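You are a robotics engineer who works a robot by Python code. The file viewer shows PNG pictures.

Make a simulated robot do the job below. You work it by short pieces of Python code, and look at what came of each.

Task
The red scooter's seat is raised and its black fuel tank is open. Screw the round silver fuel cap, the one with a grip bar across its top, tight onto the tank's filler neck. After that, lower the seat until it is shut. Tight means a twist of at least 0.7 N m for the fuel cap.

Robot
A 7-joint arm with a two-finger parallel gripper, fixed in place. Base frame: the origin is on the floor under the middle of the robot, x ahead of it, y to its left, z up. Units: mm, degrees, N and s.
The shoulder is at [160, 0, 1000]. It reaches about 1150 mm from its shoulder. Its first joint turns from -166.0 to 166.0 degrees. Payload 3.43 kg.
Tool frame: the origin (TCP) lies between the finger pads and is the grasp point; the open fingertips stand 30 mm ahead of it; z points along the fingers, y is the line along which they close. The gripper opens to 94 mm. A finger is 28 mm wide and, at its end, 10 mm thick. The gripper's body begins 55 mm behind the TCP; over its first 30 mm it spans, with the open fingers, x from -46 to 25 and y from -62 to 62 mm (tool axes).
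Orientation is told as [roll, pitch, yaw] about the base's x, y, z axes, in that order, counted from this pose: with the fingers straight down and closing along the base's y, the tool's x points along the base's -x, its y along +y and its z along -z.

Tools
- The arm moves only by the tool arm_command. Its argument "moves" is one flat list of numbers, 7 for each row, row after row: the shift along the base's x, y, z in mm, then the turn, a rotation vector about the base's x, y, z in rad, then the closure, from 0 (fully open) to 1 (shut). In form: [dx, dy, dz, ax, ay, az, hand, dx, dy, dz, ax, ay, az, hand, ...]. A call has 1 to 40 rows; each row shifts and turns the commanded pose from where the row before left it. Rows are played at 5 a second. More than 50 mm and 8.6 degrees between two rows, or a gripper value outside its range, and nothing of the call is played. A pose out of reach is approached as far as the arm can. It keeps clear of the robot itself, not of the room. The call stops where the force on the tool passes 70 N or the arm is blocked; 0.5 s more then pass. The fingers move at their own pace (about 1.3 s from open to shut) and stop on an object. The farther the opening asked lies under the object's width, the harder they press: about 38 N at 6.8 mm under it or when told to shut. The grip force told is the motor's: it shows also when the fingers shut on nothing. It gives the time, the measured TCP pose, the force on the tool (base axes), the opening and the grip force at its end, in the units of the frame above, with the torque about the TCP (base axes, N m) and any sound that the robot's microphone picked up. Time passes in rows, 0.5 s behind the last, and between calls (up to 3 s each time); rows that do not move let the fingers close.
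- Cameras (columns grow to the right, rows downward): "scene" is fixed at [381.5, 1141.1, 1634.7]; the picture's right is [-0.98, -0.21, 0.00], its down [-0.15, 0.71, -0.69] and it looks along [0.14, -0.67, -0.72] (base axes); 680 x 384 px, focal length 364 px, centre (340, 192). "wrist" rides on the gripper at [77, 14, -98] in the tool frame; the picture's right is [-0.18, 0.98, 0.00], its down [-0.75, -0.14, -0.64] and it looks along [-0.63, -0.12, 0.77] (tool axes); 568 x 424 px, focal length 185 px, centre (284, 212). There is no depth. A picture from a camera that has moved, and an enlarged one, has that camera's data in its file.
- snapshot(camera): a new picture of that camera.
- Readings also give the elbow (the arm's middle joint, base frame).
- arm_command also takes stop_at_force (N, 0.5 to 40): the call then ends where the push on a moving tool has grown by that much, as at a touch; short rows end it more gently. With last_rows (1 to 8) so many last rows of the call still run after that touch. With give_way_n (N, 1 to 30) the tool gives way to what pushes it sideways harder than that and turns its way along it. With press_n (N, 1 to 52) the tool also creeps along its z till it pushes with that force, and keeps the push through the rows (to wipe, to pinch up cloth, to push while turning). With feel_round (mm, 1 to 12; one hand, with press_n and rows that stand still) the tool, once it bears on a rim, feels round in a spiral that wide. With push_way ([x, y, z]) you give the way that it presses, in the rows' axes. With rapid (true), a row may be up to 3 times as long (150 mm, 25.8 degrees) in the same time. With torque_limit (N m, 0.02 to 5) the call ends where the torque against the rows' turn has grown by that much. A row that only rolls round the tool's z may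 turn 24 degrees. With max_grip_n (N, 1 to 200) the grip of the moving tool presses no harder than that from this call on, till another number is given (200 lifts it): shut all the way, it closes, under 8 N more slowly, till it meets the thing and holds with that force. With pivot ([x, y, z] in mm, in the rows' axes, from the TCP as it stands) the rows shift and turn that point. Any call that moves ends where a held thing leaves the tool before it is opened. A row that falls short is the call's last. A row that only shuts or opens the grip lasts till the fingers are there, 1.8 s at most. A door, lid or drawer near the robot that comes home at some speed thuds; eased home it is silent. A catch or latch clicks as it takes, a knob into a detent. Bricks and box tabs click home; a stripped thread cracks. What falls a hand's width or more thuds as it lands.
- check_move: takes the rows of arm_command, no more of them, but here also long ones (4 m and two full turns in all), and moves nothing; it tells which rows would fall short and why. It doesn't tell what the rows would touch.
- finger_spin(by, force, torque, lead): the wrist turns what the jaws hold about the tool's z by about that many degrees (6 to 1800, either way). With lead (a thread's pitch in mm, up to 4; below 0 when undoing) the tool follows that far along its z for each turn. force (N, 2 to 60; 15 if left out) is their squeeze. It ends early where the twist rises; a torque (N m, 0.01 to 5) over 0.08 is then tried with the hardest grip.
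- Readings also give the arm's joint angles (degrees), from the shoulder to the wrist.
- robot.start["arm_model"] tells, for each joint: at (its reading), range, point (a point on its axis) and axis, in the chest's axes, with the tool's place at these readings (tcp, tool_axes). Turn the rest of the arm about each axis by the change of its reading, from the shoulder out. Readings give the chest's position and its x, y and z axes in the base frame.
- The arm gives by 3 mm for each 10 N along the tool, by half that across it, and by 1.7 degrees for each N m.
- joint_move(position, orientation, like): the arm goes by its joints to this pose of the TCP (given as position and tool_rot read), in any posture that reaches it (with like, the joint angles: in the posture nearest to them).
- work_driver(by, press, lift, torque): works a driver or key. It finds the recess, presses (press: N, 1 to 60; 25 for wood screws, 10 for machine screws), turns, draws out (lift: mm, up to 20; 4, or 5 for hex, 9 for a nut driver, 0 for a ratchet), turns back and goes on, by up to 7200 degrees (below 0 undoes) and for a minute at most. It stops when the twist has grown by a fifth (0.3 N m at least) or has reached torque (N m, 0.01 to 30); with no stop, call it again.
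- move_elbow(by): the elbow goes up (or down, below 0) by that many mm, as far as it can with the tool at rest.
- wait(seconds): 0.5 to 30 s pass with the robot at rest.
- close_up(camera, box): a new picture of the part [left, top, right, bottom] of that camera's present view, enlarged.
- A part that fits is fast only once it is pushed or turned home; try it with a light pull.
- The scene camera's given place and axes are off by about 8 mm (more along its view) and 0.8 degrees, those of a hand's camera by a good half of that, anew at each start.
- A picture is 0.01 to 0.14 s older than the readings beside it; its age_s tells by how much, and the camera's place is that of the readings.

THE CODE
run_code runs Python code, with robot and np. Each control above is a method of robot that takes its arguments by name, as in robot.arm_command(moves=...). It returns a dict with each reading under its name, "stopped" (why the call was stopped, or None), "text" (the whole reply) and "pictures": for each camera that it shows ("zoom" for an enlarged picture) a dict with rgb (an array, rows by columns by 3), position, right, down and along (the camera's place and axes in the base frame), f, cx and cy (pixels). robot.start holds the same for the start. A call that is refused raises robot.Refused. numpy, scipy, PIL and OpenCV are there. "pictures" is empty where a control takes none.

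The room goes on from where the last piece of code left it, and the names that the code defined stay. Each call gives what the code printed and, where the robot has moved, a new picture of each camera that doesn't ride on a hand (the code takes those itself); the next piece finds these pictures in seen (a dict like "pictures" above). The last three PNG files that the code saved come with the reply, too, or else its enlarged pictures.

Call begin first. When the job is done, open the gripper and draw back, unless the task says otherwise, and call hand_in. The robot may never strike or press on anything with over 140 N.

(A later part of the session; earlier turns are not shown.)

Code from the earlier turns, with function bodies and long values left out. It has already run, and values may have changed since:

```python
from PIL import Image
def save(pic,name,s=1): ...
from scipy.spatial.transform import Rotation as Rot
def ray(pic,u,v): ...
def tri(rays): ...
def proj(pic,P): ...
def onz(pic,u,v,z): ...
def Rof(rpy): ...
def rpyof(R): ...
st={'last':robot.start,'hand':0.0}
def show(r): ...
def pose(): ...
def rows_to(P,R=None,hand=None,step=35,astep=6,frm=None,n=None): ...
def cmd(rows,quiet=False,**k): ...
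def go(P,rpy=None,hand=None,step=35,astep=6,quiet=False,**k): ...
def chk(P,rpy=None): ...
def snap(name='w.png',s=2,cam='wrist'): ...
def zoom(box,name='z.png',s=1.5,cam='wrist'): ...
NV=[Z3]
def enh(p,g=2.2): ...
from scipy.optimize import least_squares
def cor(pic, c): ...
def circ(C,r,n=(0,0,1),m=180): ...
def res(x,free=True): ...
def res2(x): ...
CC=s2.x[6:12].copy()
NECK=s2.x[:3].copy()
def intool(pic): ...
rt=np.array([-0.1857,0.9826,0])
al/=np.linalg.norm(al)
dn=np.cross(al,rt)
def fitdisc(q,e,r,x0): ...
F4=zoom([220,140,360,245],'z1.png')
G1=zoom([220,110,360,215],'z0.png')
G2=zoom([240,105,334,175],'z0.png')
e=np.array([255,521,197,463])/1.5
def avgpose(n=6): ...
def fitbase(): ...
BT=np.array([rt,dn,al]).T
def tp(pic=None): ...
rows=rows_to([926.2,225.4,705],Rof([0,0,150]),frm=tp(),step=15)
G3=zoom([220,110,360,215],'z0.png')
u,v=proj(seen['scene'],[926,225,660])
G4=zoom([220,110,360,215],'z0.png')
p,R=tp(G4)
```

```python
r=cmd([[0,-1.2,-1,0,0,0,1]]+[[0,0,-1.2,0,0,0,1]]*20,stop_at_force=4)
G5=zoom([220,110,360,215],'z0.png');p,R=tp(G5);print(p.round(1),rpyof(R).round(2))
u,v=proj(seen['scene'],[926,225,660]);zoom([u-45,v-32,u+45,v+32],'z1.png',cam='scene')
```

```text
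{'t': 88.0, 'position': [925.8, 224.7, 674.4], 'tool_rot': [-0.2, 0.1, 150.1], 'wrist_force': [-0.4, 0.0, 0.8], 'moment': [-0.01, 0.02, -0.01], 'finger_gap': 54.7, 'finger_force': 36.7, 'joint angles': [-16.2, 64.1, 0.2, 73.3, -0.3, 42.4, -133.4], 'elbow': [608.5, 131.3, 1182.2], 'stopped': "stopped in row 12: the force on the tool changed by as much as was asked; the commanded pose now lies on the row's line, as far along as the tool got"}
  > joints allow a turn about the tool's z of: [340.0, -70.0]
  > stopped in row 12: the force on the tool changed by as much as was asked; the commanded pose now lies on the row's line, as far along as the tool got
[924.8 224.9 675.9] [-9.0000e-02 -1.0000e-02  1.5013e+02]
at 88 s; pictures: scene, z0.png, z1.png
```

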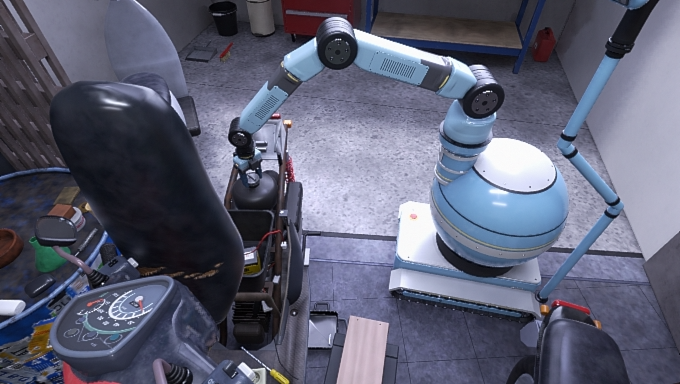

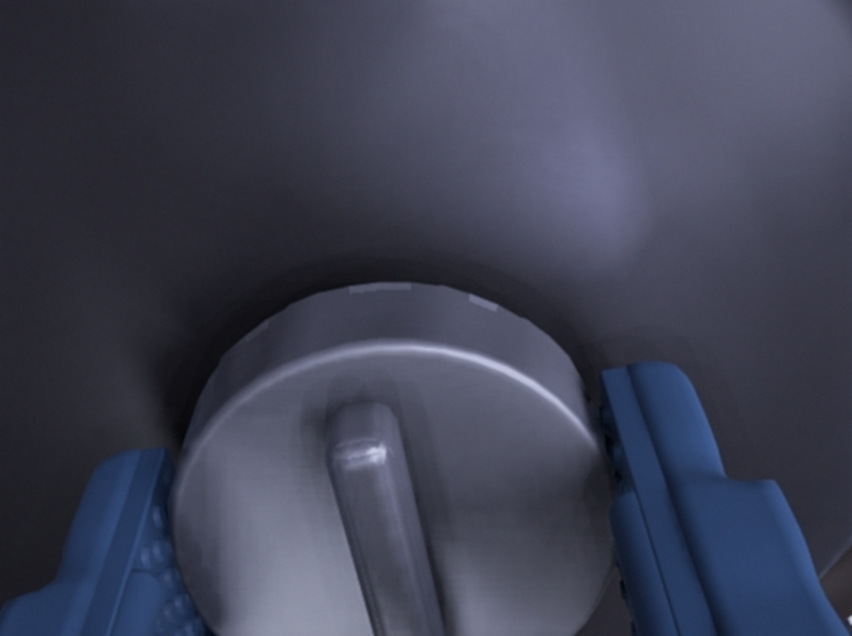

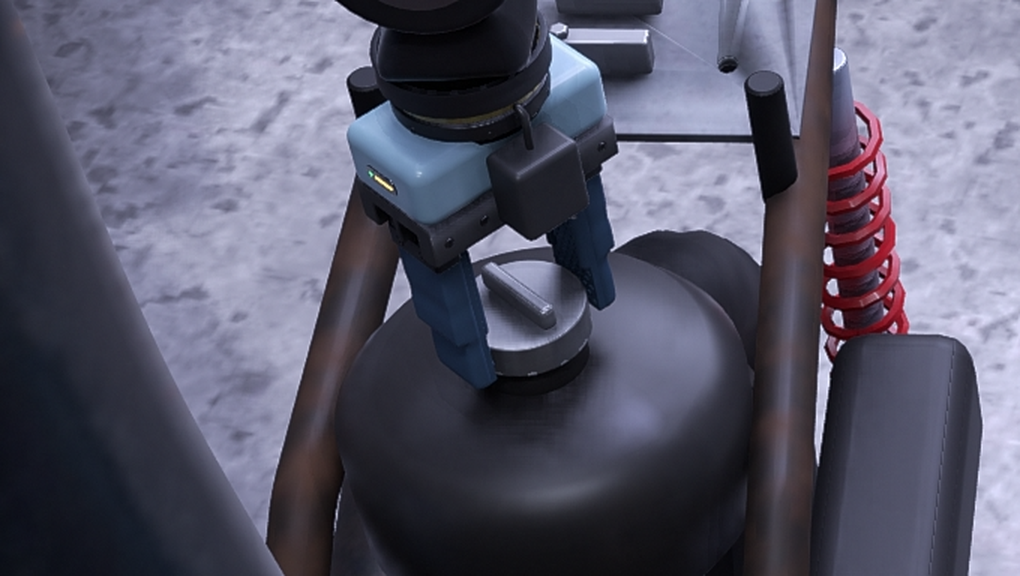

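```python
r=cmd([[0,0,0,0,0,0,1]]*8,press_n=10)
p,R=tp();print(p.round(1),rpyof(R).round(2))
r=robot.wait(seconds=1);show(r)
G6=zoom([220,140,360,245],'z0.png')
```

```text
{'t': 89.8, 'position': [926.3, 224.5, 673.9], 'tool_rot': [-0.2, -0.1, 149.9], 'wrist_force': [-0.6, -1.5, 8.8], 'moment': [0.15, 0.12, 0.02], 'finger_gap': 54.7, 'finger_force': 37.4, 'joint angles': [-16.0, 64.3, 0.5, 73.1, -0.2, 42.5, -133.7], 'elbow': [607.9, 126.2, 1177.1], 'stopped': None}
  > mean force: [-2.16, -0.96, 8.01]
  > joints allow a turn about the tool's z of: [340.0, -70.0]
[926.2 224.7 675.4] [-3.2000e-01 -1.4000e-01  1.5014e+02]
{'t': 90.8, 'position': [926.7, 223.8, 675.3], 'tool_rot': [-0.2, -0.1, 149.9], 'wrist_force': [0.9, -0.7, 10.2], 'moment': [0.14, 0.06, 0.04], 'finger_gap': 54.7, 'finger_force': 37.5, 'joint angles': [-16.0, 64.2, 0.5, 73.2, -0.2, 42.4, -133.6], 'elbow': [607.9, 126.2, 1177.1], 'stopped': None}
  > mean force: [-1.57, -0.82, 8.55]
at 91 s; pictures: scene, z0.png
```

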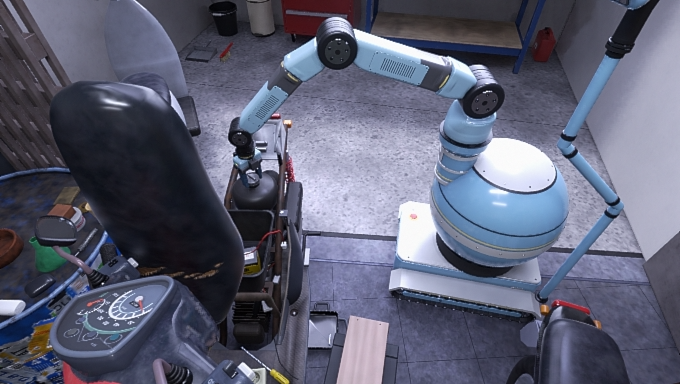

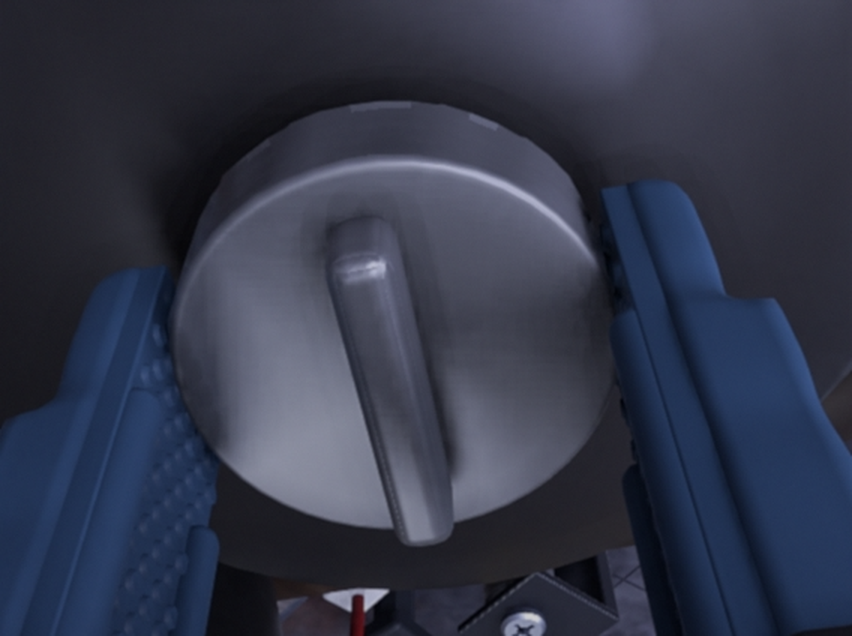

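```python
r=cmd([[0,0,0,0,0,0,1]]*4,press_n=10,feel_round=4)
p,R=tp();print(p.round(1),rpyof(R).round(2))
r=robot.wait(seconds=1);show(r)
G6=zoom([220,140,360,245],'z0.png')
u,v=proj(seen['scene'],[926,225,660]);zoom([u-45,v-32,u+45,v+32],'z1.png',cam='scene')
```

```text
{'t': 95.2, 'position': [927.3, 224.4, 668.8], 'tool_rot': [0.3, 1.3, 149.0], 'wrist_force': [-1.5, -0.4, 1.3], 'moment': [-0.05, 0.0, 0.03], 'finger_gap': 54.7, 'finger_force': 37.1, 'joint angles': [-17.2, 64.7, -0.7, 73.3, -1.0, 41.3, -131.5], 'elbow': [609.3, 137.1, 1174.1], 'stopped': 'stopped in row 4: it sank and bears again, or is held from two sides; the commanded pose is now the measured one'}
  > mean force: [0.13, -0.52, 7.5]
  > joints allow a turn about the tool's z of: [340.0, -70.0]
  > the tool went since the first touch: [0.4, 0.9, -7.0]
  > stopped in row 4: it sank and bears again, or is held from two sides; the commanded pose is now the measured one
[925.3 224.9 668.2] [  0.32   1.31 149.22]
{'t': 96.2, 'position': [927.4, 224.4, 668.8], 'tool_rot': [0.3, 1.3, 149.0], 'wrist_force': [-2.1, 0.2, -0.2], 'moment': [-0.05, 0.01, -0.03], 'finger_gap': 54.7, 'finger_force': 37.3, 'joint angles': [-17.1, 64.7, -0.7, 73.3, -1.0, 41.3, -131.5], 'elbow': [607.8, 137.0, 1174.8], 'stopped': None}
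  > mean force: [-2.06, -0.26, 0.71]
at 96 s; pictures: scene, z0.png, z1.png
```

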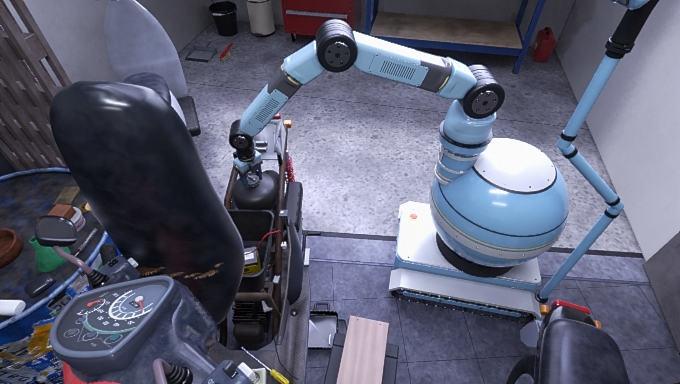

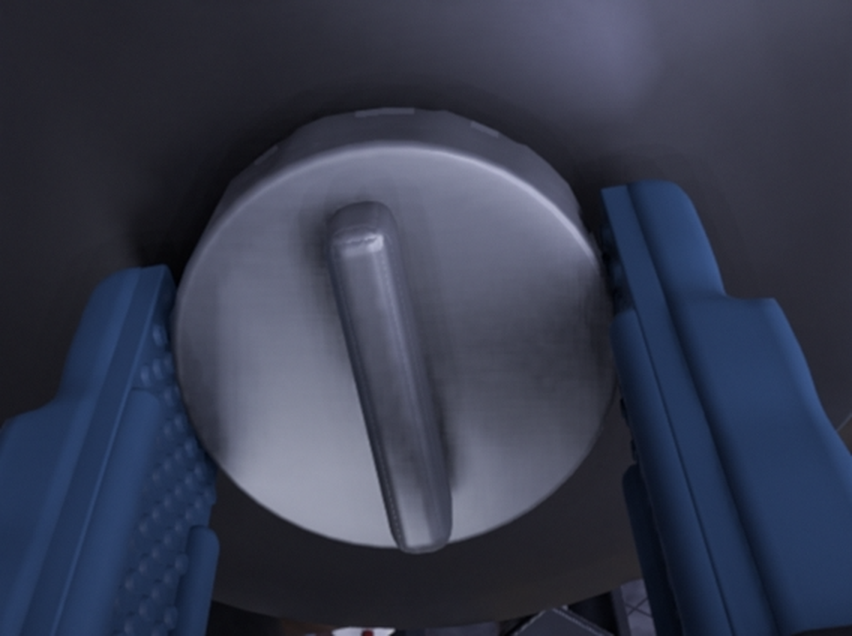

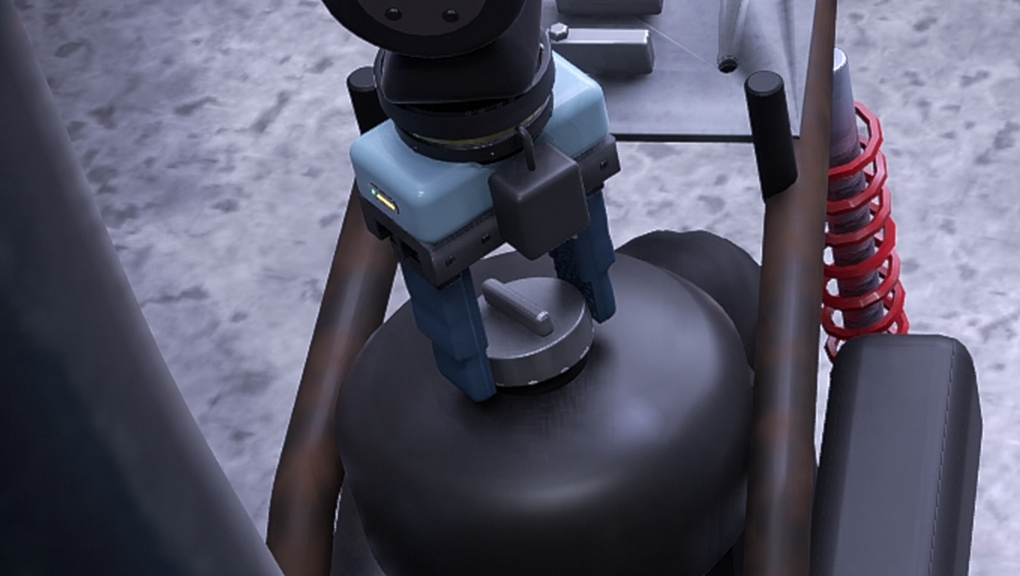

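```python
def fittilt(pic,e,intl=True):
    q=cor(intool(pic),CC)
    def f(x):
        u,v=proj(q,circ(x[:3],28,(x[3],0,1)));return np.array([u.min(),u.max(),v.min(),v.max()])-e
    s=least_squares(f,[0,0,18,0]);c=s.x[:3];n=np.array([s.x[3],0,1]);n/=np.linalg.norm(n)
    p,R=tp(pic)
    print('tool',c.round(1),'tilt',np.degrees(np.arctan(s.x[3])).round(1),'base c',(p+R@c).round(1),'n',(-R@n).round(3),'bottom c',(p+R@(c+16*n)).round(1))
    return c,n
fittilt(F4,np.array([169,621,161,526])/1.5)
fittilt(G6,np.array([172,620,143,548])/1.5)
```

```text
tool [ 1.6 -1.1 17.8] tilt 1.1 base c [400.5 676.9 466.4] n [ 0.012 -0.     1.   ] bottom c [400.3 676.9 450.4]
tool [ 1.4 -1.2 18.5] tilt -9.7 base c [927.4 225.  649.7] n [ 0.13  -0.071  0.989] bottom c [925.3 226.2 633.9]
at 96 s; pictures: none, as the robot has not moved
```

```python
r=cmd([[0,0,0,0,0,0,0.40],[0,0,0,0,0,0,0.36],[0,0,0,0,0,0,0.33],[0,0,0,0,0,0,0.33]])
G7=zoom([220,140,360,245],'z0.png');p,R=tp(G7);print(p.round(1),rpyof(R).round(2))
u,v=proj(seen['scene'],[926,225,660]);zoom([u-45,v-32,u+45,v+32],'z1.png',cam='scene')
```

```text
{'t': 97.8, 'position': [927.6, 226.2, 667.3], 'tool_rot': [0.4, 1.2, 149.1], 'wrist_force': [0.8, 0.7, 0.3], 'moment': [0.02, -0.01, -0.02], 'finger_gap': 62.6, 'finger_force': 0.0, 'joint angles': [-16.9, 64.9, -0.4, 73.1, -0.9, 41.5, -131.7], 'elbow': [608.8, 136.4, 1172.5], 'stopped': None}
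  > mean force: [-0.75, 0.06, 0.41]
  > joints allow a turn about the tool's z of: [340.0, -70.0]
[926.3 224.3 667.2] [  0.17   1.11 149.15]
at 98 s; pictures: scene, z0.png, z1.png
```

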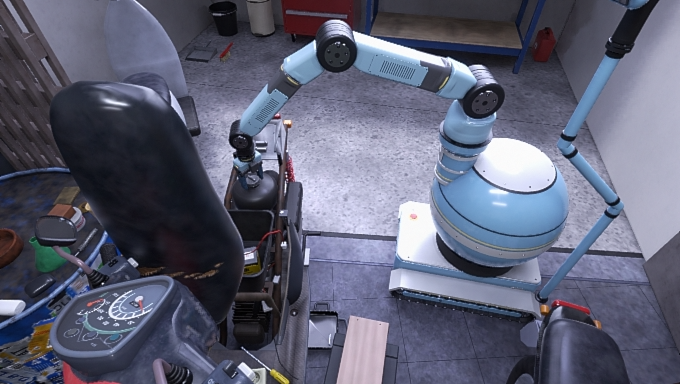

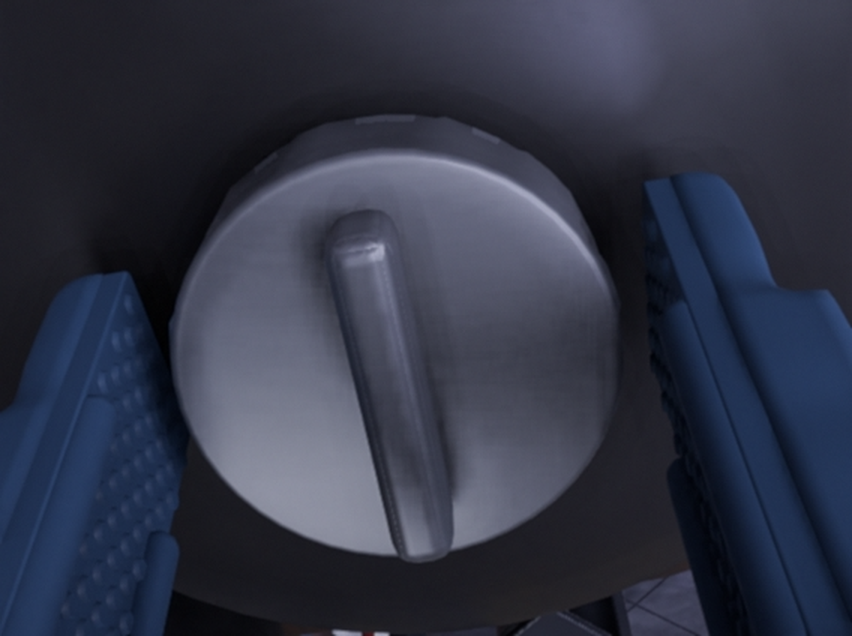

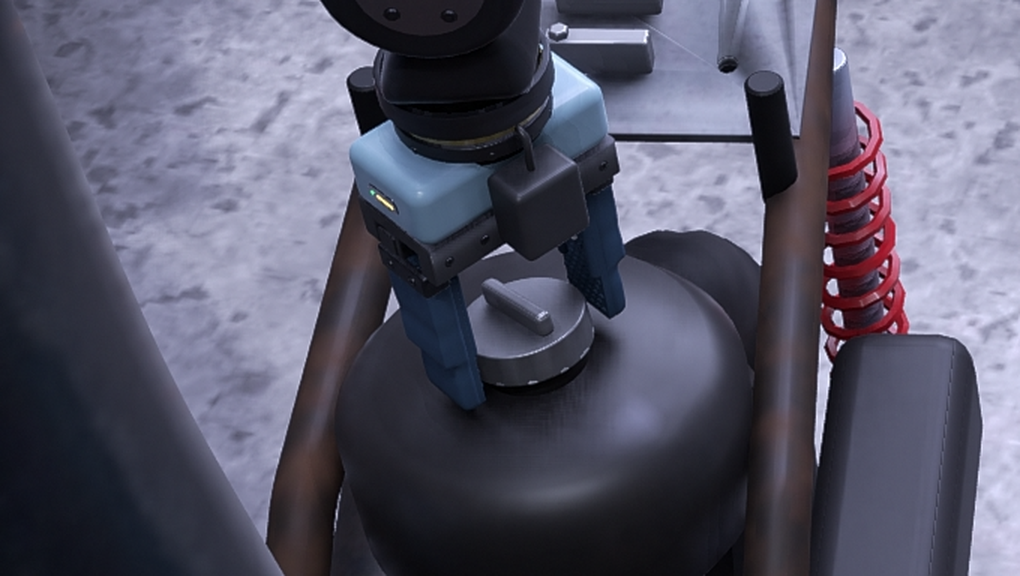

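```python
fittilt(G7,np.array([171,620,149,556])/1.5)
r=cmd([[0,0,0,0,0,0,0.15],[0,0,15,0,0,0,0.15],[0,0,30,0,0,0,0.15],[0,0,30,0,0,0,0]],True)
# side view: camera looks along yaw 60
d=np.array([np.cos(np.radians(60)),np.sin(np.radians(60)),0])
P=np.array([926,225,745.])-d*70
r=go(P,[0,0,60],astep=8)
st['last']=robot.wait(seconds=0.5)
W=snap('w.png');u,v=proj(cor(W,CC),[926,225,642]);H1=zoom([u-47,v-35,u+47,v+35],'z0.png')
u,v=proj(seen['scene'],[926,225,650]);zoom([u-28,v-16,u+28,v+16],'z1.png',cam='scene')
```

```text
tool [ 0.9 -1.4 17.7] tilt -10.5 base c [928.1 224.8 649.5] n [ 0.141 -0.081  0.987] bottom c [925.8 226.1 633.7]
{'t': 102.3, 'position': [893.8, 160.6, 745.0], 'tool_rot': [-0.1, 0.1, 60.2], 'wrist_force': [0.0, 0.0, 0.1], 'moment': [0.0, 0.04, -0.01], 'finger_gap': 93.7, 'finger_force': 0.0, 'joint angles': [-24.9, 55.9, -19.7, 84.9, 23.8, 43.3, -64.4], 'elbow': [562.4, 171.1, 1245.9], 'stopped': None}
  > joints allow a turn about the tool's z of: [260.0, -160.0]
at 103 s; pictures: scene, w.png, z0.png, z1.png
```

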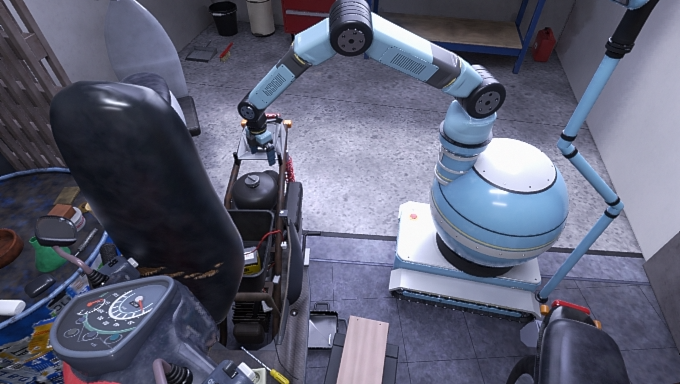

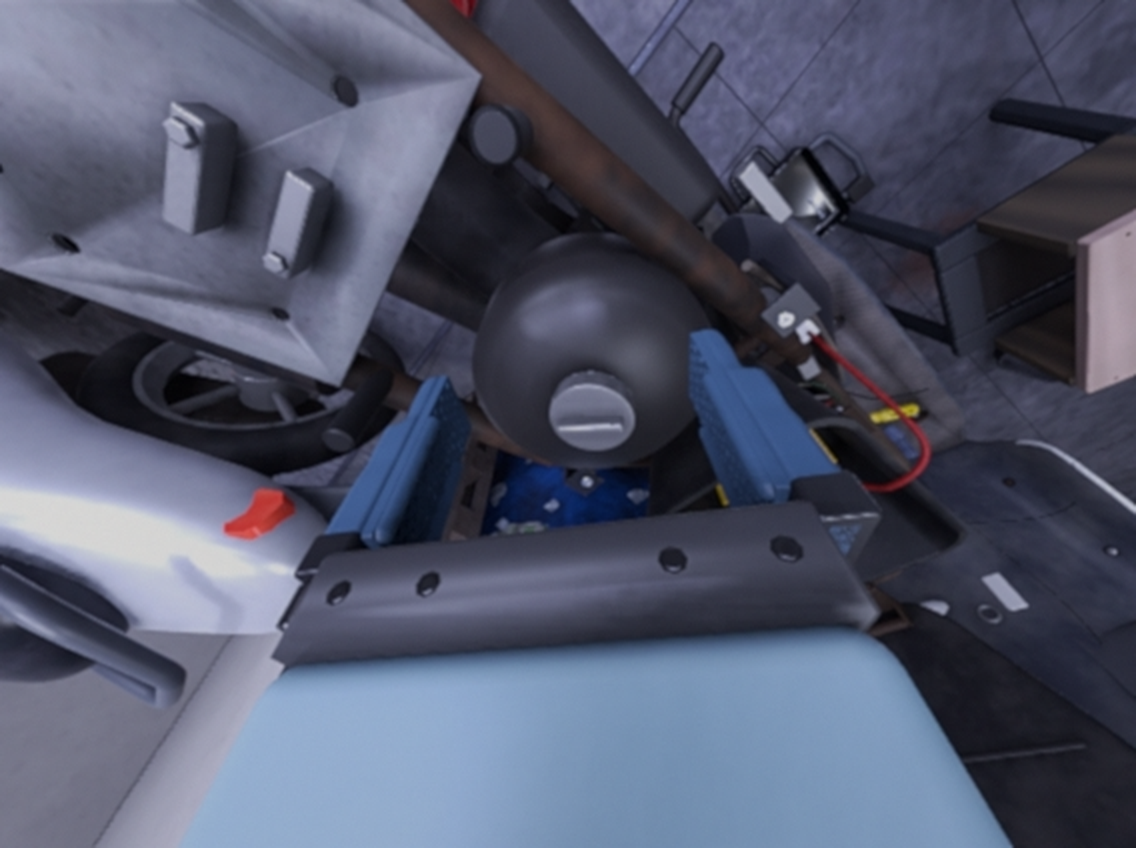

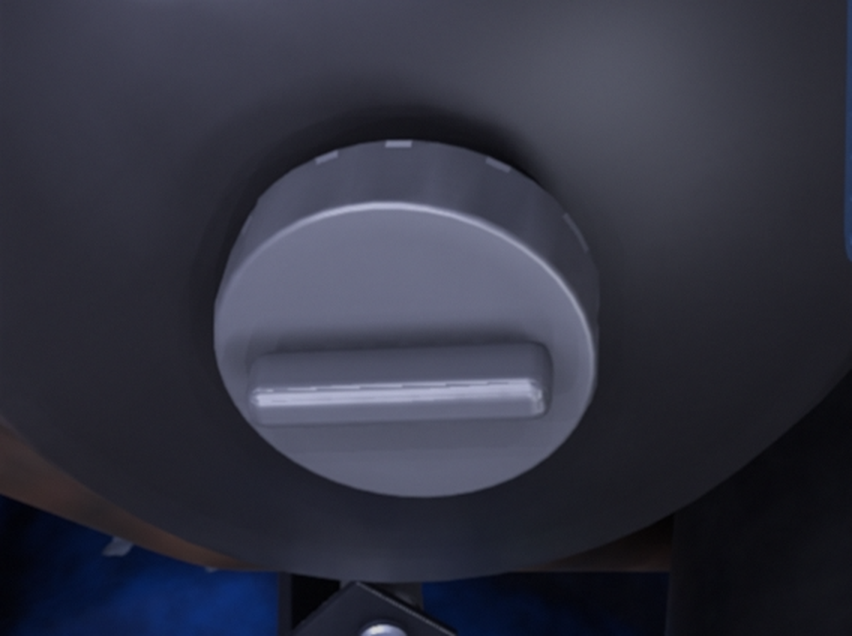

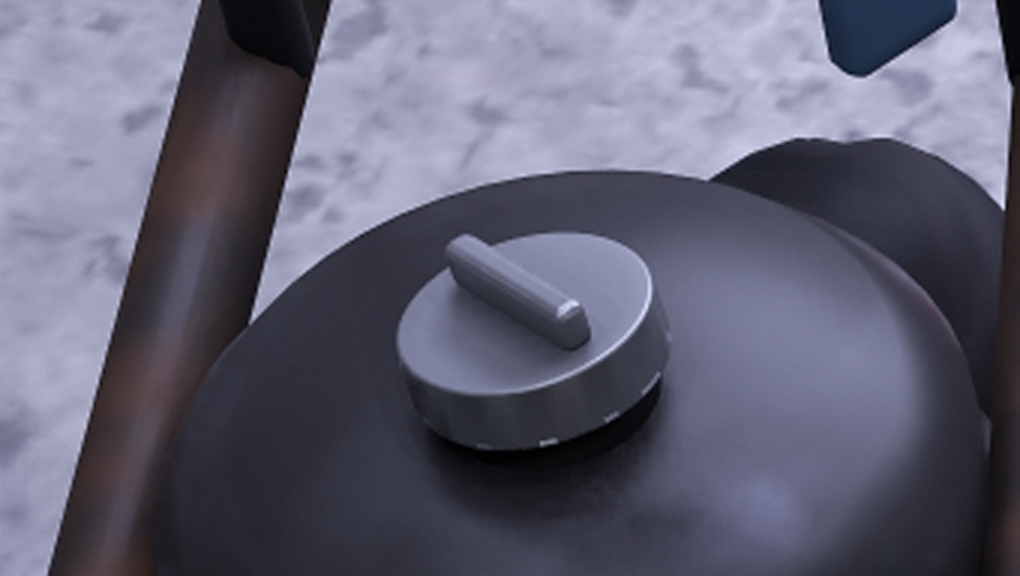

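```python
def goc(P,rpy,hand=None,**k):
    kk={a:k.pop(a) for a in ['step','astep'] if a in k}
    rows=rows_to(P,Rof(rpy),hand,frm=tp(),**kk)
    return cmd(rows,**k)
t=np.array([-0.866,0.5,0])
r=goc(np.array([926.5,225.3,740])+5*t,[0,0,149.5],hand=0.78,astep=8,quiet=True)
r=goc(np.array([926.5,225.3,702])+5*t,[0,0,149.5],step=12,quiet=True)
G8=zoom([220,140,360,245],'z0.png');p,R=tp(G8);print(p.round(1),rpyof(R).round(2),r['finger_gap'])
```

```text
[921.5 224.7 700.8] [ 3.0000e-02 -4.7000e-01  1.4926e+02] 20.5
at 107 s; pictures: scene, z0.png
```

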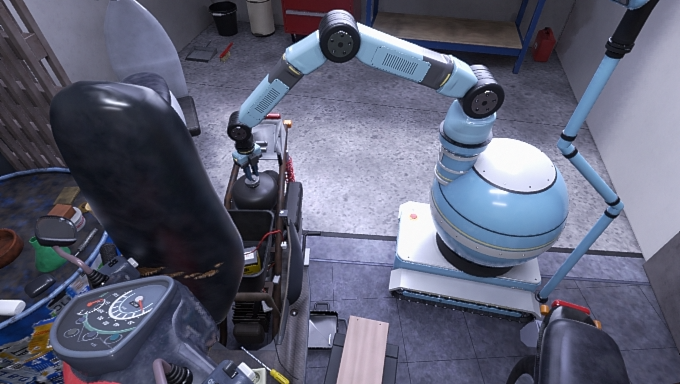

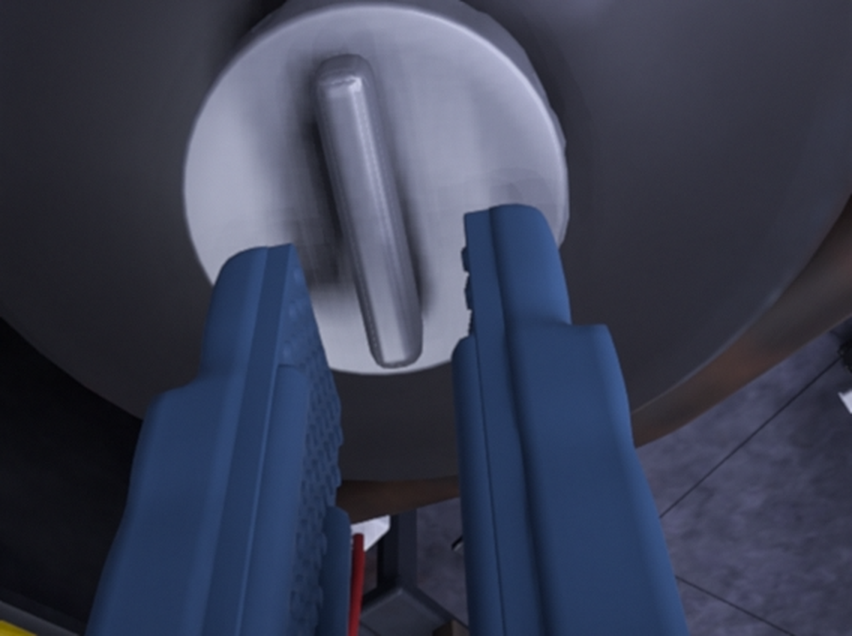

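```python
r=cmd([[0,2,-4,0,0,0,0.78],[0,0,-4,0,0,0,0.78]]+[[0,0,-1.0,0,0,0,0.78]]*16,stop_at_force=7)
G8=zoom([220,140,360,245],'z0.png');p,R=tp(G8);print(p.round(1),rpyof(R).round(2),r['finger_gap'])
u,v=proj(seen['scene'],[926,225,650]);zoom([u-28,v-16,u+28,v+16],'z1.png',cam='scene')
```

```text
{'t': 110.4, 'position': [921.9, 230.0, 682.2], 'tool_rot': [0.2, -0.4, 149.2], 'wrist_force': [-0.4, 0.2, 1.3], 'moment': [0.03, 0.06, -0.02], 'finger_gap': 20.3, 'finger_force': 0.1, 'joint angles': [-16.1, 63.3, 1.3, 73.9, -1.3, 43.1, -131.6], 'elbow': [607.1, 129.5, 1185.8], 'stopped': "stopped in row 16: the force on the tool changed by as much as was asked; the commanded pose now lies on the row's line, as far along as the tool got"}
  > joints allow a turn about the tool's z of: [340.0, -70.0]
  > stopped in row 16: the force on the tool changed by as much as was asked; the commanded pose now lies on the row's line, as far along as the tool got
[921.2 231.1 682.5] [ 3.0000e-02 -5.6000e-01  1.4923e+02] 20.3
at 110 s; pictures: scene, z0.png, z1.png
```

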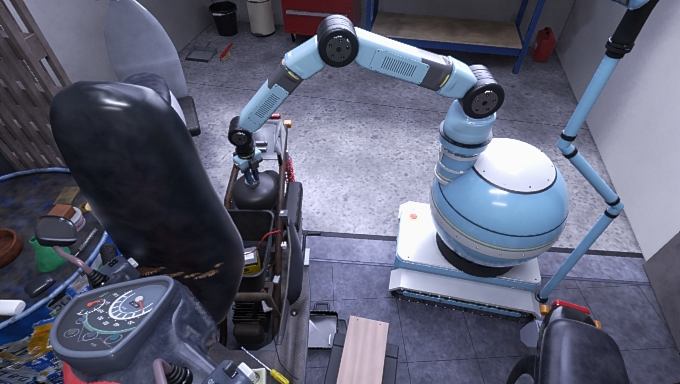

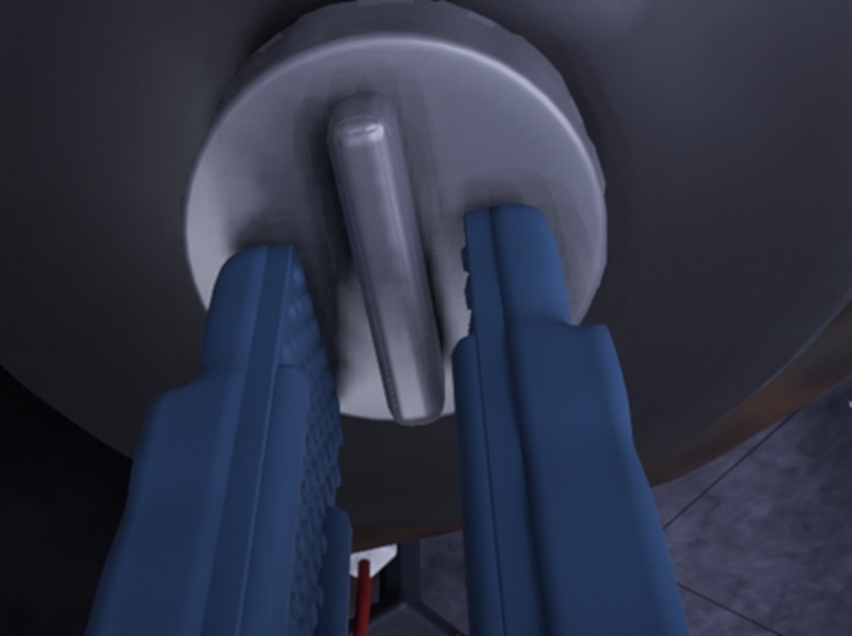

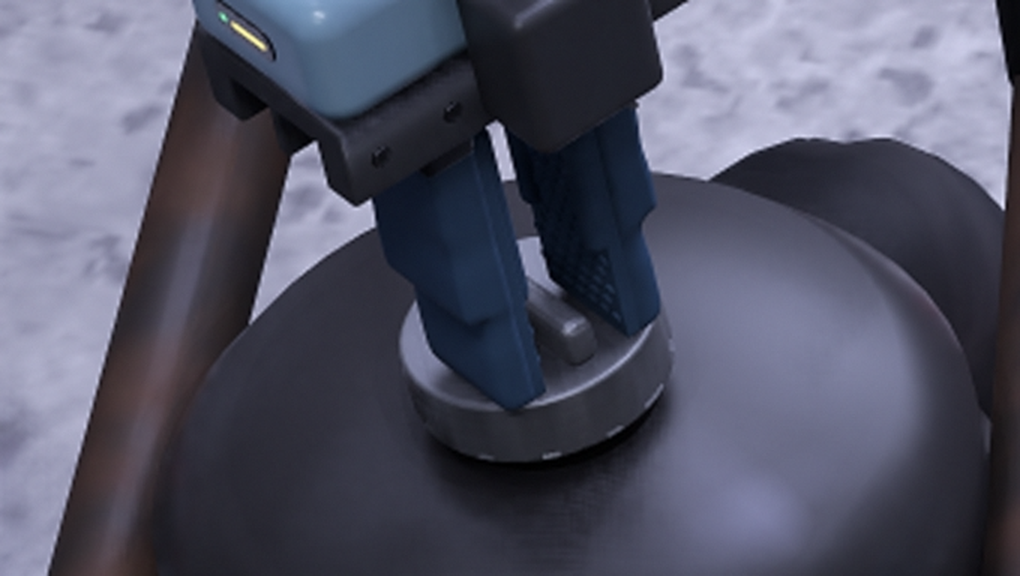

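```python
fittilt(G8,np.array([186,607,33,421])/1.5)
r=cmd([[0,0,0,0,0,0,0.78]]*10,press_n=9)
G9=zoom([220,130,360,235],'z0.png');p,R=tp(G9);print(p.round(1),rpyof(R).round(2),r['finger_gap'])
u,v=proj(seen['scene'],[926,225,650]);zoom([u-28,v-16,u+28,v+16],'z1.png',cam='scene')
```

```text
tool [ 8.   0.2 36. ] tilt -4.5 base c [927.6 226.9 646.4] n [ 0.076 -0.045  0.996] bottom c [926.4 227.7 630.5]
{'t': 112.6, 'position': [922.6, 230.7, 681.3], 'tool_rot': [0.1, -0.7, 149.2], 'wrist_force': [-2.2, 0.1, 8.9], 'moment': [-0.05, 0.18, -0.02], 'finger_gap': 20.7, 'finger_force': 0.4, 'joint angles': [-16.0, 63.6, 1.4, 73.6, -1.3, 43.5, -131.6], 'elbow': [608.9, 130.6, 1182.0], 'stopped': None}
  > mean force: [-2.65, -0.29, 7.76]
  > joints allow a turn about the tool's z of: [340.0, -70.0]
[920.7 230.7 683.7] [  0.24  -0.66 149.28] 20.7
at 113 s; pictures: scene, z0.png, z1.png
```

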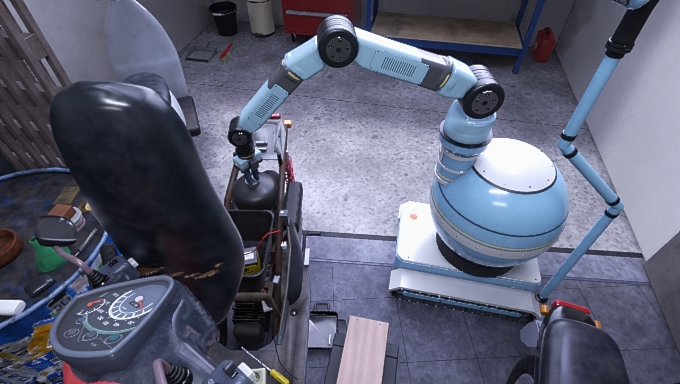

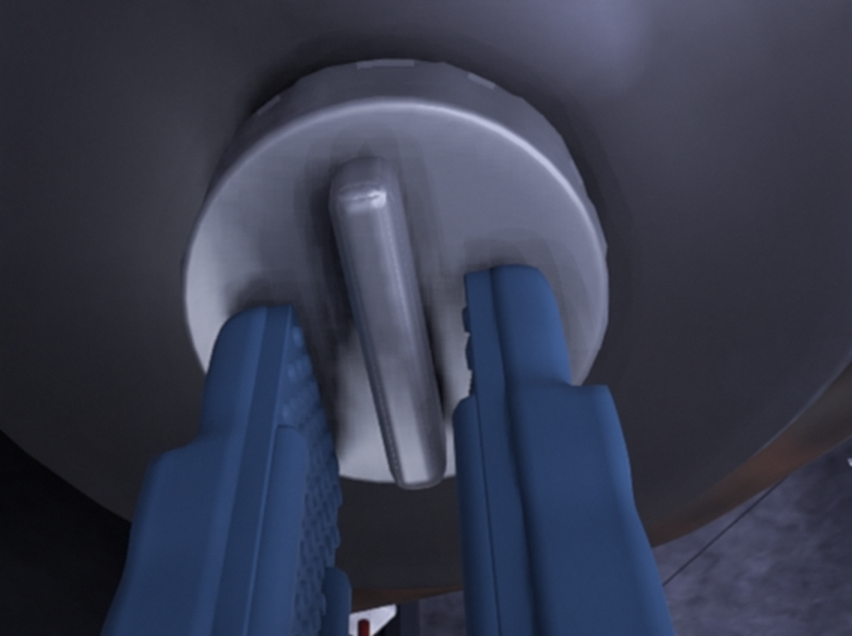

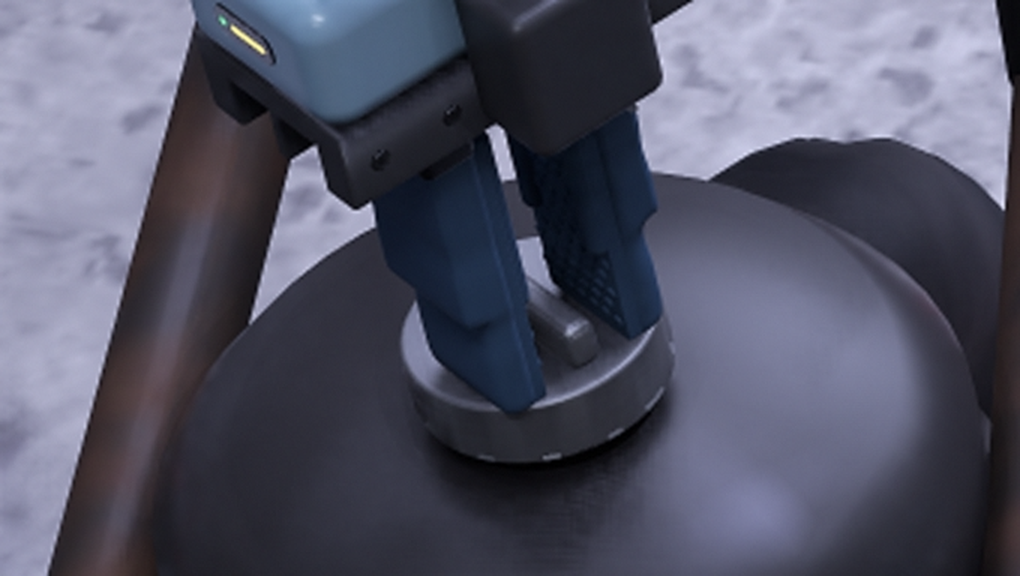

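```python
fittilt(G9,np.array([184,609,95,484])/1.5)
r=cmd([[0,0,10,0,0,0,0.78],[0,0,20,0,0,0,0.5],[0,0,20,0,0,0,0]],True)
def views(yaws,z=735,back=45):
    out=[]
    for yaw in yaws:
        d=np.array([np.cos(np.radians(yaw)),np.sin(np.radians(yaw)),0])
        r=goc(np.array([926,225,z])-d*back,[0,0,yaw],hand=0,astep=8,quiet=True)
        if r['stopped']:print(r['stopped'])
        st['last']=robot.wait(seconds=0.5)
        W=snap(None);u,v=proj(cor(W,CC),[926,225,645]);out.append(zoom([u-47,v-35,u+47,v+35],None))
    return out
V=views([150,60,-30,-120])
im=np.vstack([np.hstack([enh(p,1.5) for p in V[:2]]),np.hstack([enh(p,1.5) for p in V[2:]])])
Image.fromarray(im).save('m.png')
```

```text
tool [ 8.4  0.3 34.6] tilt -3.8 base c [927.4 226.2 649.1] n [ 0.069 -0.036  0.997] bottom c [926.2 226.8 633.1]
at 125 s; pictures: scene, m.png
```

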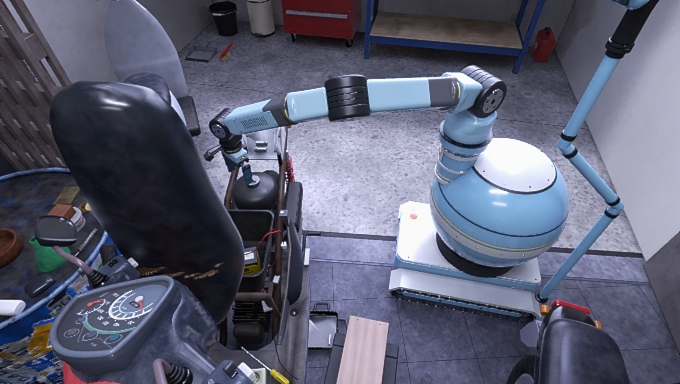

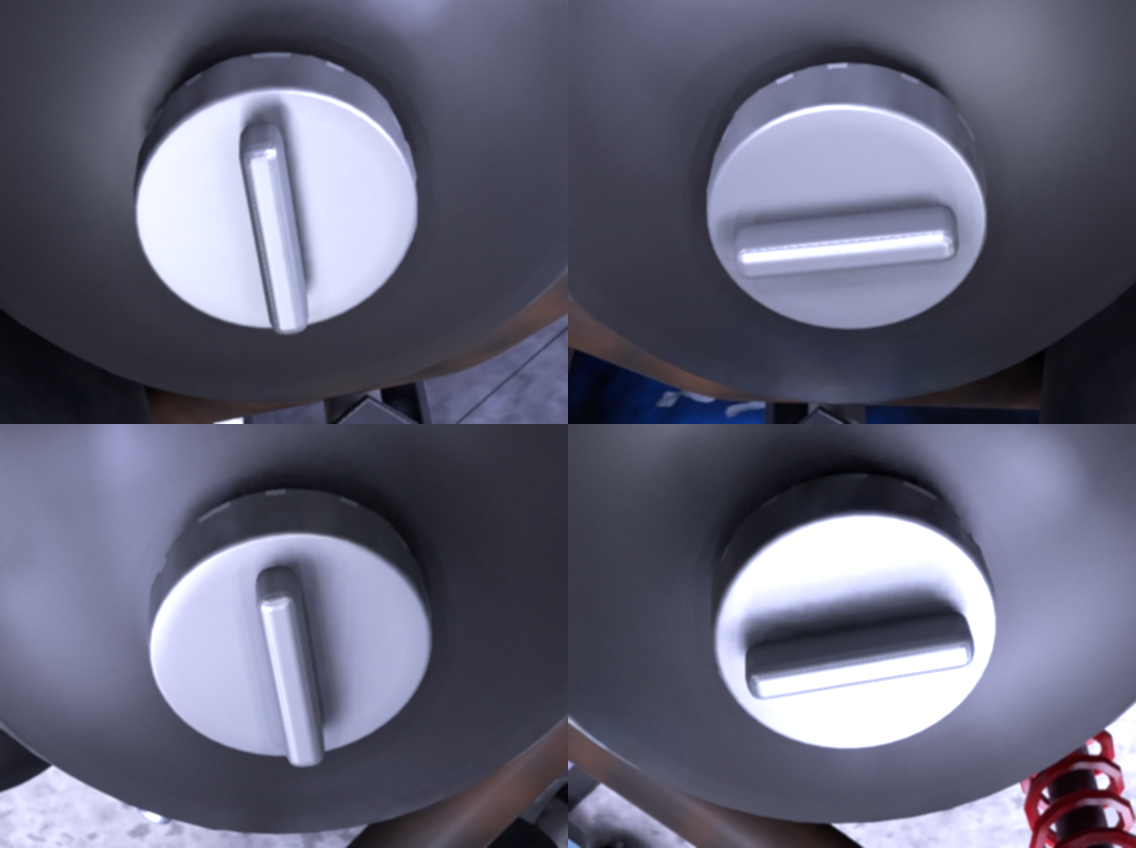

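```python
ve=[(136,418,87,329),(707-568,987-568,102,329),(150,432,532-424,756-424),(715-568,996-568,513-424,749-424)]
def fitcap(V,ve):
    def f(x):
        o=[]
        for p,e in zip(V,ve):
            u,v=proj(cor(p,CC),circ(x[:3],x[5],(x[3],x[4],1)))
            o+=[(u.min()+u.max()-e[0]-e[1])/2/3,(v.min()+v.max()-e[2]-e[3])/2/3,(np.ptp(u)-e[1]+e[0])/1.2,(np.ptp(v)-e[3]+e[2])/1.2]
        return o
    s=least_squares(f,[926,225,648,0,0,28]);print(s.x.round(3),np.degrees(s.x[3:5]).round(1),s.fun.round(1));return s.x
fitcap(V,ve)
```

```text
[ 9.27650e+02  2.25275e+02  6.48259e+02  5.30000e-02 -2.40000e-02
  2.79080e+01] [ 3.  -1.4] [ 0.6  0.   1.1  0.3  0.3  0.7 -0.1 -0.7 -0.  -1.4 -0.5  0.1  0.7 -0.
  0.3 -0.8]
at 125 s; pictures: none, as the robot has not moved
```

```python
r=goc([926.5,225.4,745],[0,0,-10],hand=0.78,astep=8,quiet=True)
r=goc([926.5,225.4,735],[0,0,149.5],astep=8,quiet=True)
r=goc([926.5,225.4,700],[0,0,149.5],step=10,quiet=True)
p,R=tp();print(p.round(1),rpyof(R).round(2),r['position'],r['tool_rot'])
rv=Rot.from_matrix(Rof([0,0,149.5])@R.T).as_rotvec()
d=np.array([926.6,225.4,0])-p
r=cmd([[d[0]*0.6,d[1]*0.6,-5,*(rv*0.7),0.78],[0,0,-5,0,0,0,0.78]],True)
G8=zoom([220,130,360,235],'z0.png');p,R=tp(G8);print(p.round(1),rpyof(R).round(2),r['position'],r['tool_rot'],r['joint angles'])
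```

```text
[928.2 225.4 699.4] [-4.000e-02 -1.400e-01  1.493e+02] [925.8, 225.8, 699.0] [0.0, -0.2, 149.2]
[926.1 226.1 691.3] [-4.0000e-02  4.4000e-01  1.4933e+02] [927.3, 226.4, 690.4] [-0.1, 0.4, 149.2] [-16.8, 62.9, -0.6, 73.6, 0.2, 43.1, -132.8]
at 135 s; pictures: scene, z0.png
```

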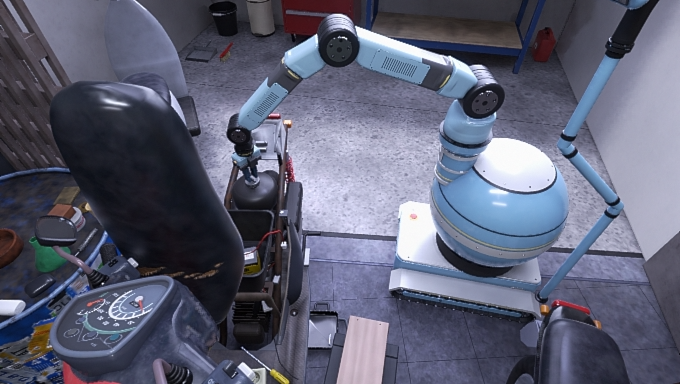

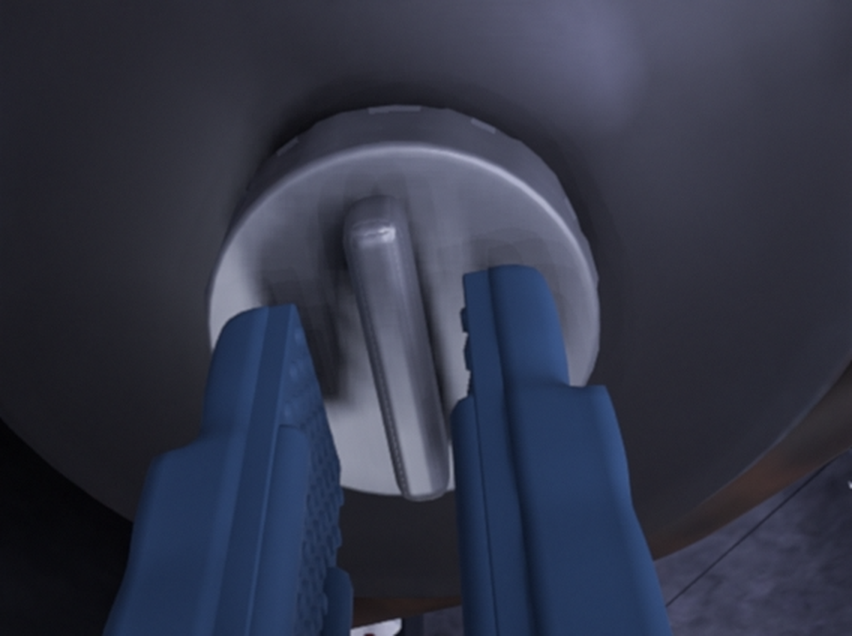

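```python
fittilt(G8,np.array([207,600,141,495])/1.5)
r=cmd([[0,-0.4,-1,0,0,0,0.78]]+[[0,0,-1.0,0,0,0,0.78]]*14,stop_at_force=4)
r=cmd([[0,0,0.5,0,0,0,0.78]]+[[0,0,0,0,0,0,1]]*8,max_grip_n=5)
G8=zoom([220,130,360,235],'z0.png');p,R=tp(G8);print(p.round(1),rpyof(R).round(2))
```

```text
tool [-0.4 -0.3 42.8] tilt -3.8 base c [926.2 226.5 648.5] n [ 0.05  -0.03   0.998] bottom c [925.4 227.  632.6]
{'t': 137.7, 'position': [926.3, 224.2, 682.5], 'tool_rot': [-0.1, 0.4, 149.2], 'wrist_force': [0.8, 0.2, 0.7], 'moment': [-0.01, 0.02, -0.02], 'finger_gap': 20.1, 'finger_force': 0.0, 'joint angles': [-16.7, 63.5, -0.4, 73.6, 0.0, 42.5, -132.7], 'elbow': [604.7, 133.7, 1183.7], 'stopped': "stopped in row 12: the force on the tool changed by as much as was asked; the commanded pose now lies on the row's line, as far along as the tool got"}
  > joints allow a turn about the tool's z of: [340.0, -70.0]
  > stopped in row 12: the force on the tool changed by as much as was asked; the commanded pose now lies on the row's line, as far along as the tool got
{'t': 140.3, 'position': [927.5, 225.5, 682.4], 'tool_rot': [0.1, 0.4, 149.0], 'wrist_force': [1.8, 0.9, 1.3], 'moment': [0.06, -0.06, -0.11], 'finger_gap': 7.0, 'finger_force': 26.1, 'joint angles': [-16.7, 63.6, -0.4, 73.3, 0.0, 42.8, -132.6], 'elbow': [606.9, 132.7, 1181.2], 'stopped': None}
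  > mean force: [1.23, 1.12, 0.73]
  > joints allow a turn about the tool's z of: [340.0, -70.0]
[926.8 224.5 681.4] [5.0000e-02 3.9000e-01 1.4914e+02]
at 140 s; pictures: scene, z0.png
```

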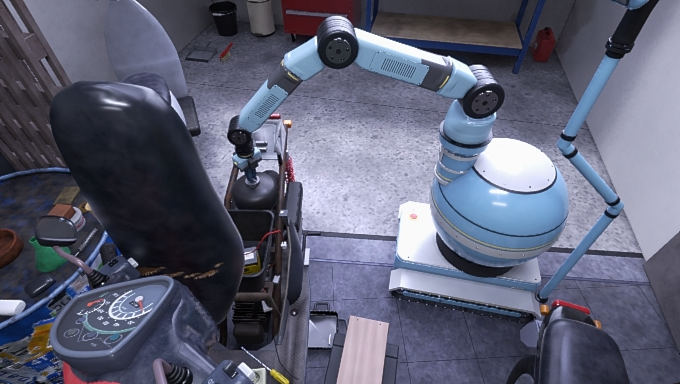

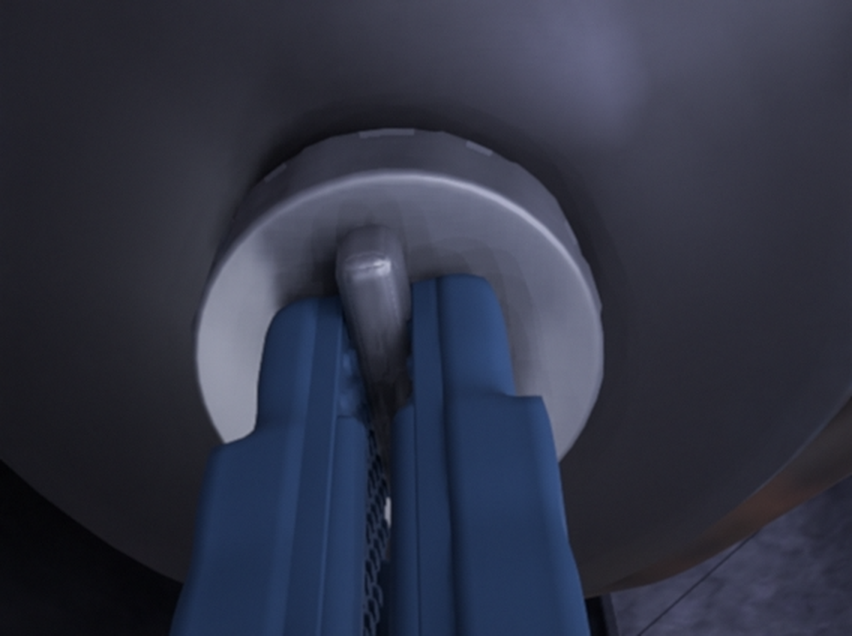

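```python
r=cmd([[0,0,0,0,0,0,0.905]]*5)
r=cmd([[0,0,0,0,0,0,0.905]]*5,press_n=8)
for i in range(3):
    r=cmd([[0,0,0,0,0,np.radians(3),0.905]]*4,press_n=8,torque_limit=0.35)
    if r['stopped']:break
G8=zoom([220,130,360,235],'z0.png');p,R=tp(G8);print(p.round(1),rpyof(R).round(2))
u,v=proj(seen['scene'],[926,225,650]);zoom([u-28,v-16,u+28,v+16],'z1.png',cam='scene')
```

```text
{'t': 141.5, 'position': [927.4, 225.5, 682.2], 'tool_rot': [0.0, 0.3, 149.4], 'wrist_force': [0.0, 2.3, -0.3], 'moment': [0.08, 0.03, -0.04], 'finger_gap': 7.9, 'finger_force': 0.9, 'joint angles': [-16.6, 63.6, -0.2, 73.3, 0.0, 42.8, -132.9], 'elbow': [606.9, 132.7, 1181.2], 'stopped': None}
  > mean force: [0.32, 0.73, 0.62]
  > joints allow a turn about the tool's z of: [340.0, -70.0]
{'t': 142.9, 'position': [927.1, 225.2, 682.2], 'tool_rot': [-0.1, 0.3, 149.4], 'wrist_force': [0.1, 0.5, 9.9], 'moment': [0.11, 0.1, -0.04], 'finger_gap': 7.9, 'finger_force': 0.7, 'joint angles': [-16.5, 63.7, -0.1, 73.3, -0.1, 42.8, -132.9], 'elbow': [608.7, 132.8, 1179.0], 'stopped': None}
  > mean force: [-0.17, 0.83, 6.97]
  > joints allow a turn about the tool's z of: [340.0, -70.0]
{'t': 144.3, 'position': [927.6, 225.0, 682.1], 'tool_rot': [-0.1, 0.0, 155.8], 'wrist_force': [-1.4, 0.2, 2.8], 'moment': [-0.01, 0.1, -0.09], 'finger_gap': 10.7, 'finger_force': 4.3, 'joint angles': [-15.3, 63.8, 1.8, 73.1, -2.1, 43.1, -138.0], 'elbow': [607.7, 121.0, 1181.6], 'stopped': 'stopped in row 3: the torque grew by the amount asked; the commanded pose is now the measured one'}
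  > joints allow a turn about the tool's z of: [350.0, -60.0]
  > stopped in row 3: the torque grew by the amount asked; the commanded pose is now the measured one
[927.6 224.6 682.5] [-1.100e-01 -1.500e-01  1.558e+02]
at 144 s; pictures: scene, z0.png, z1.png
```

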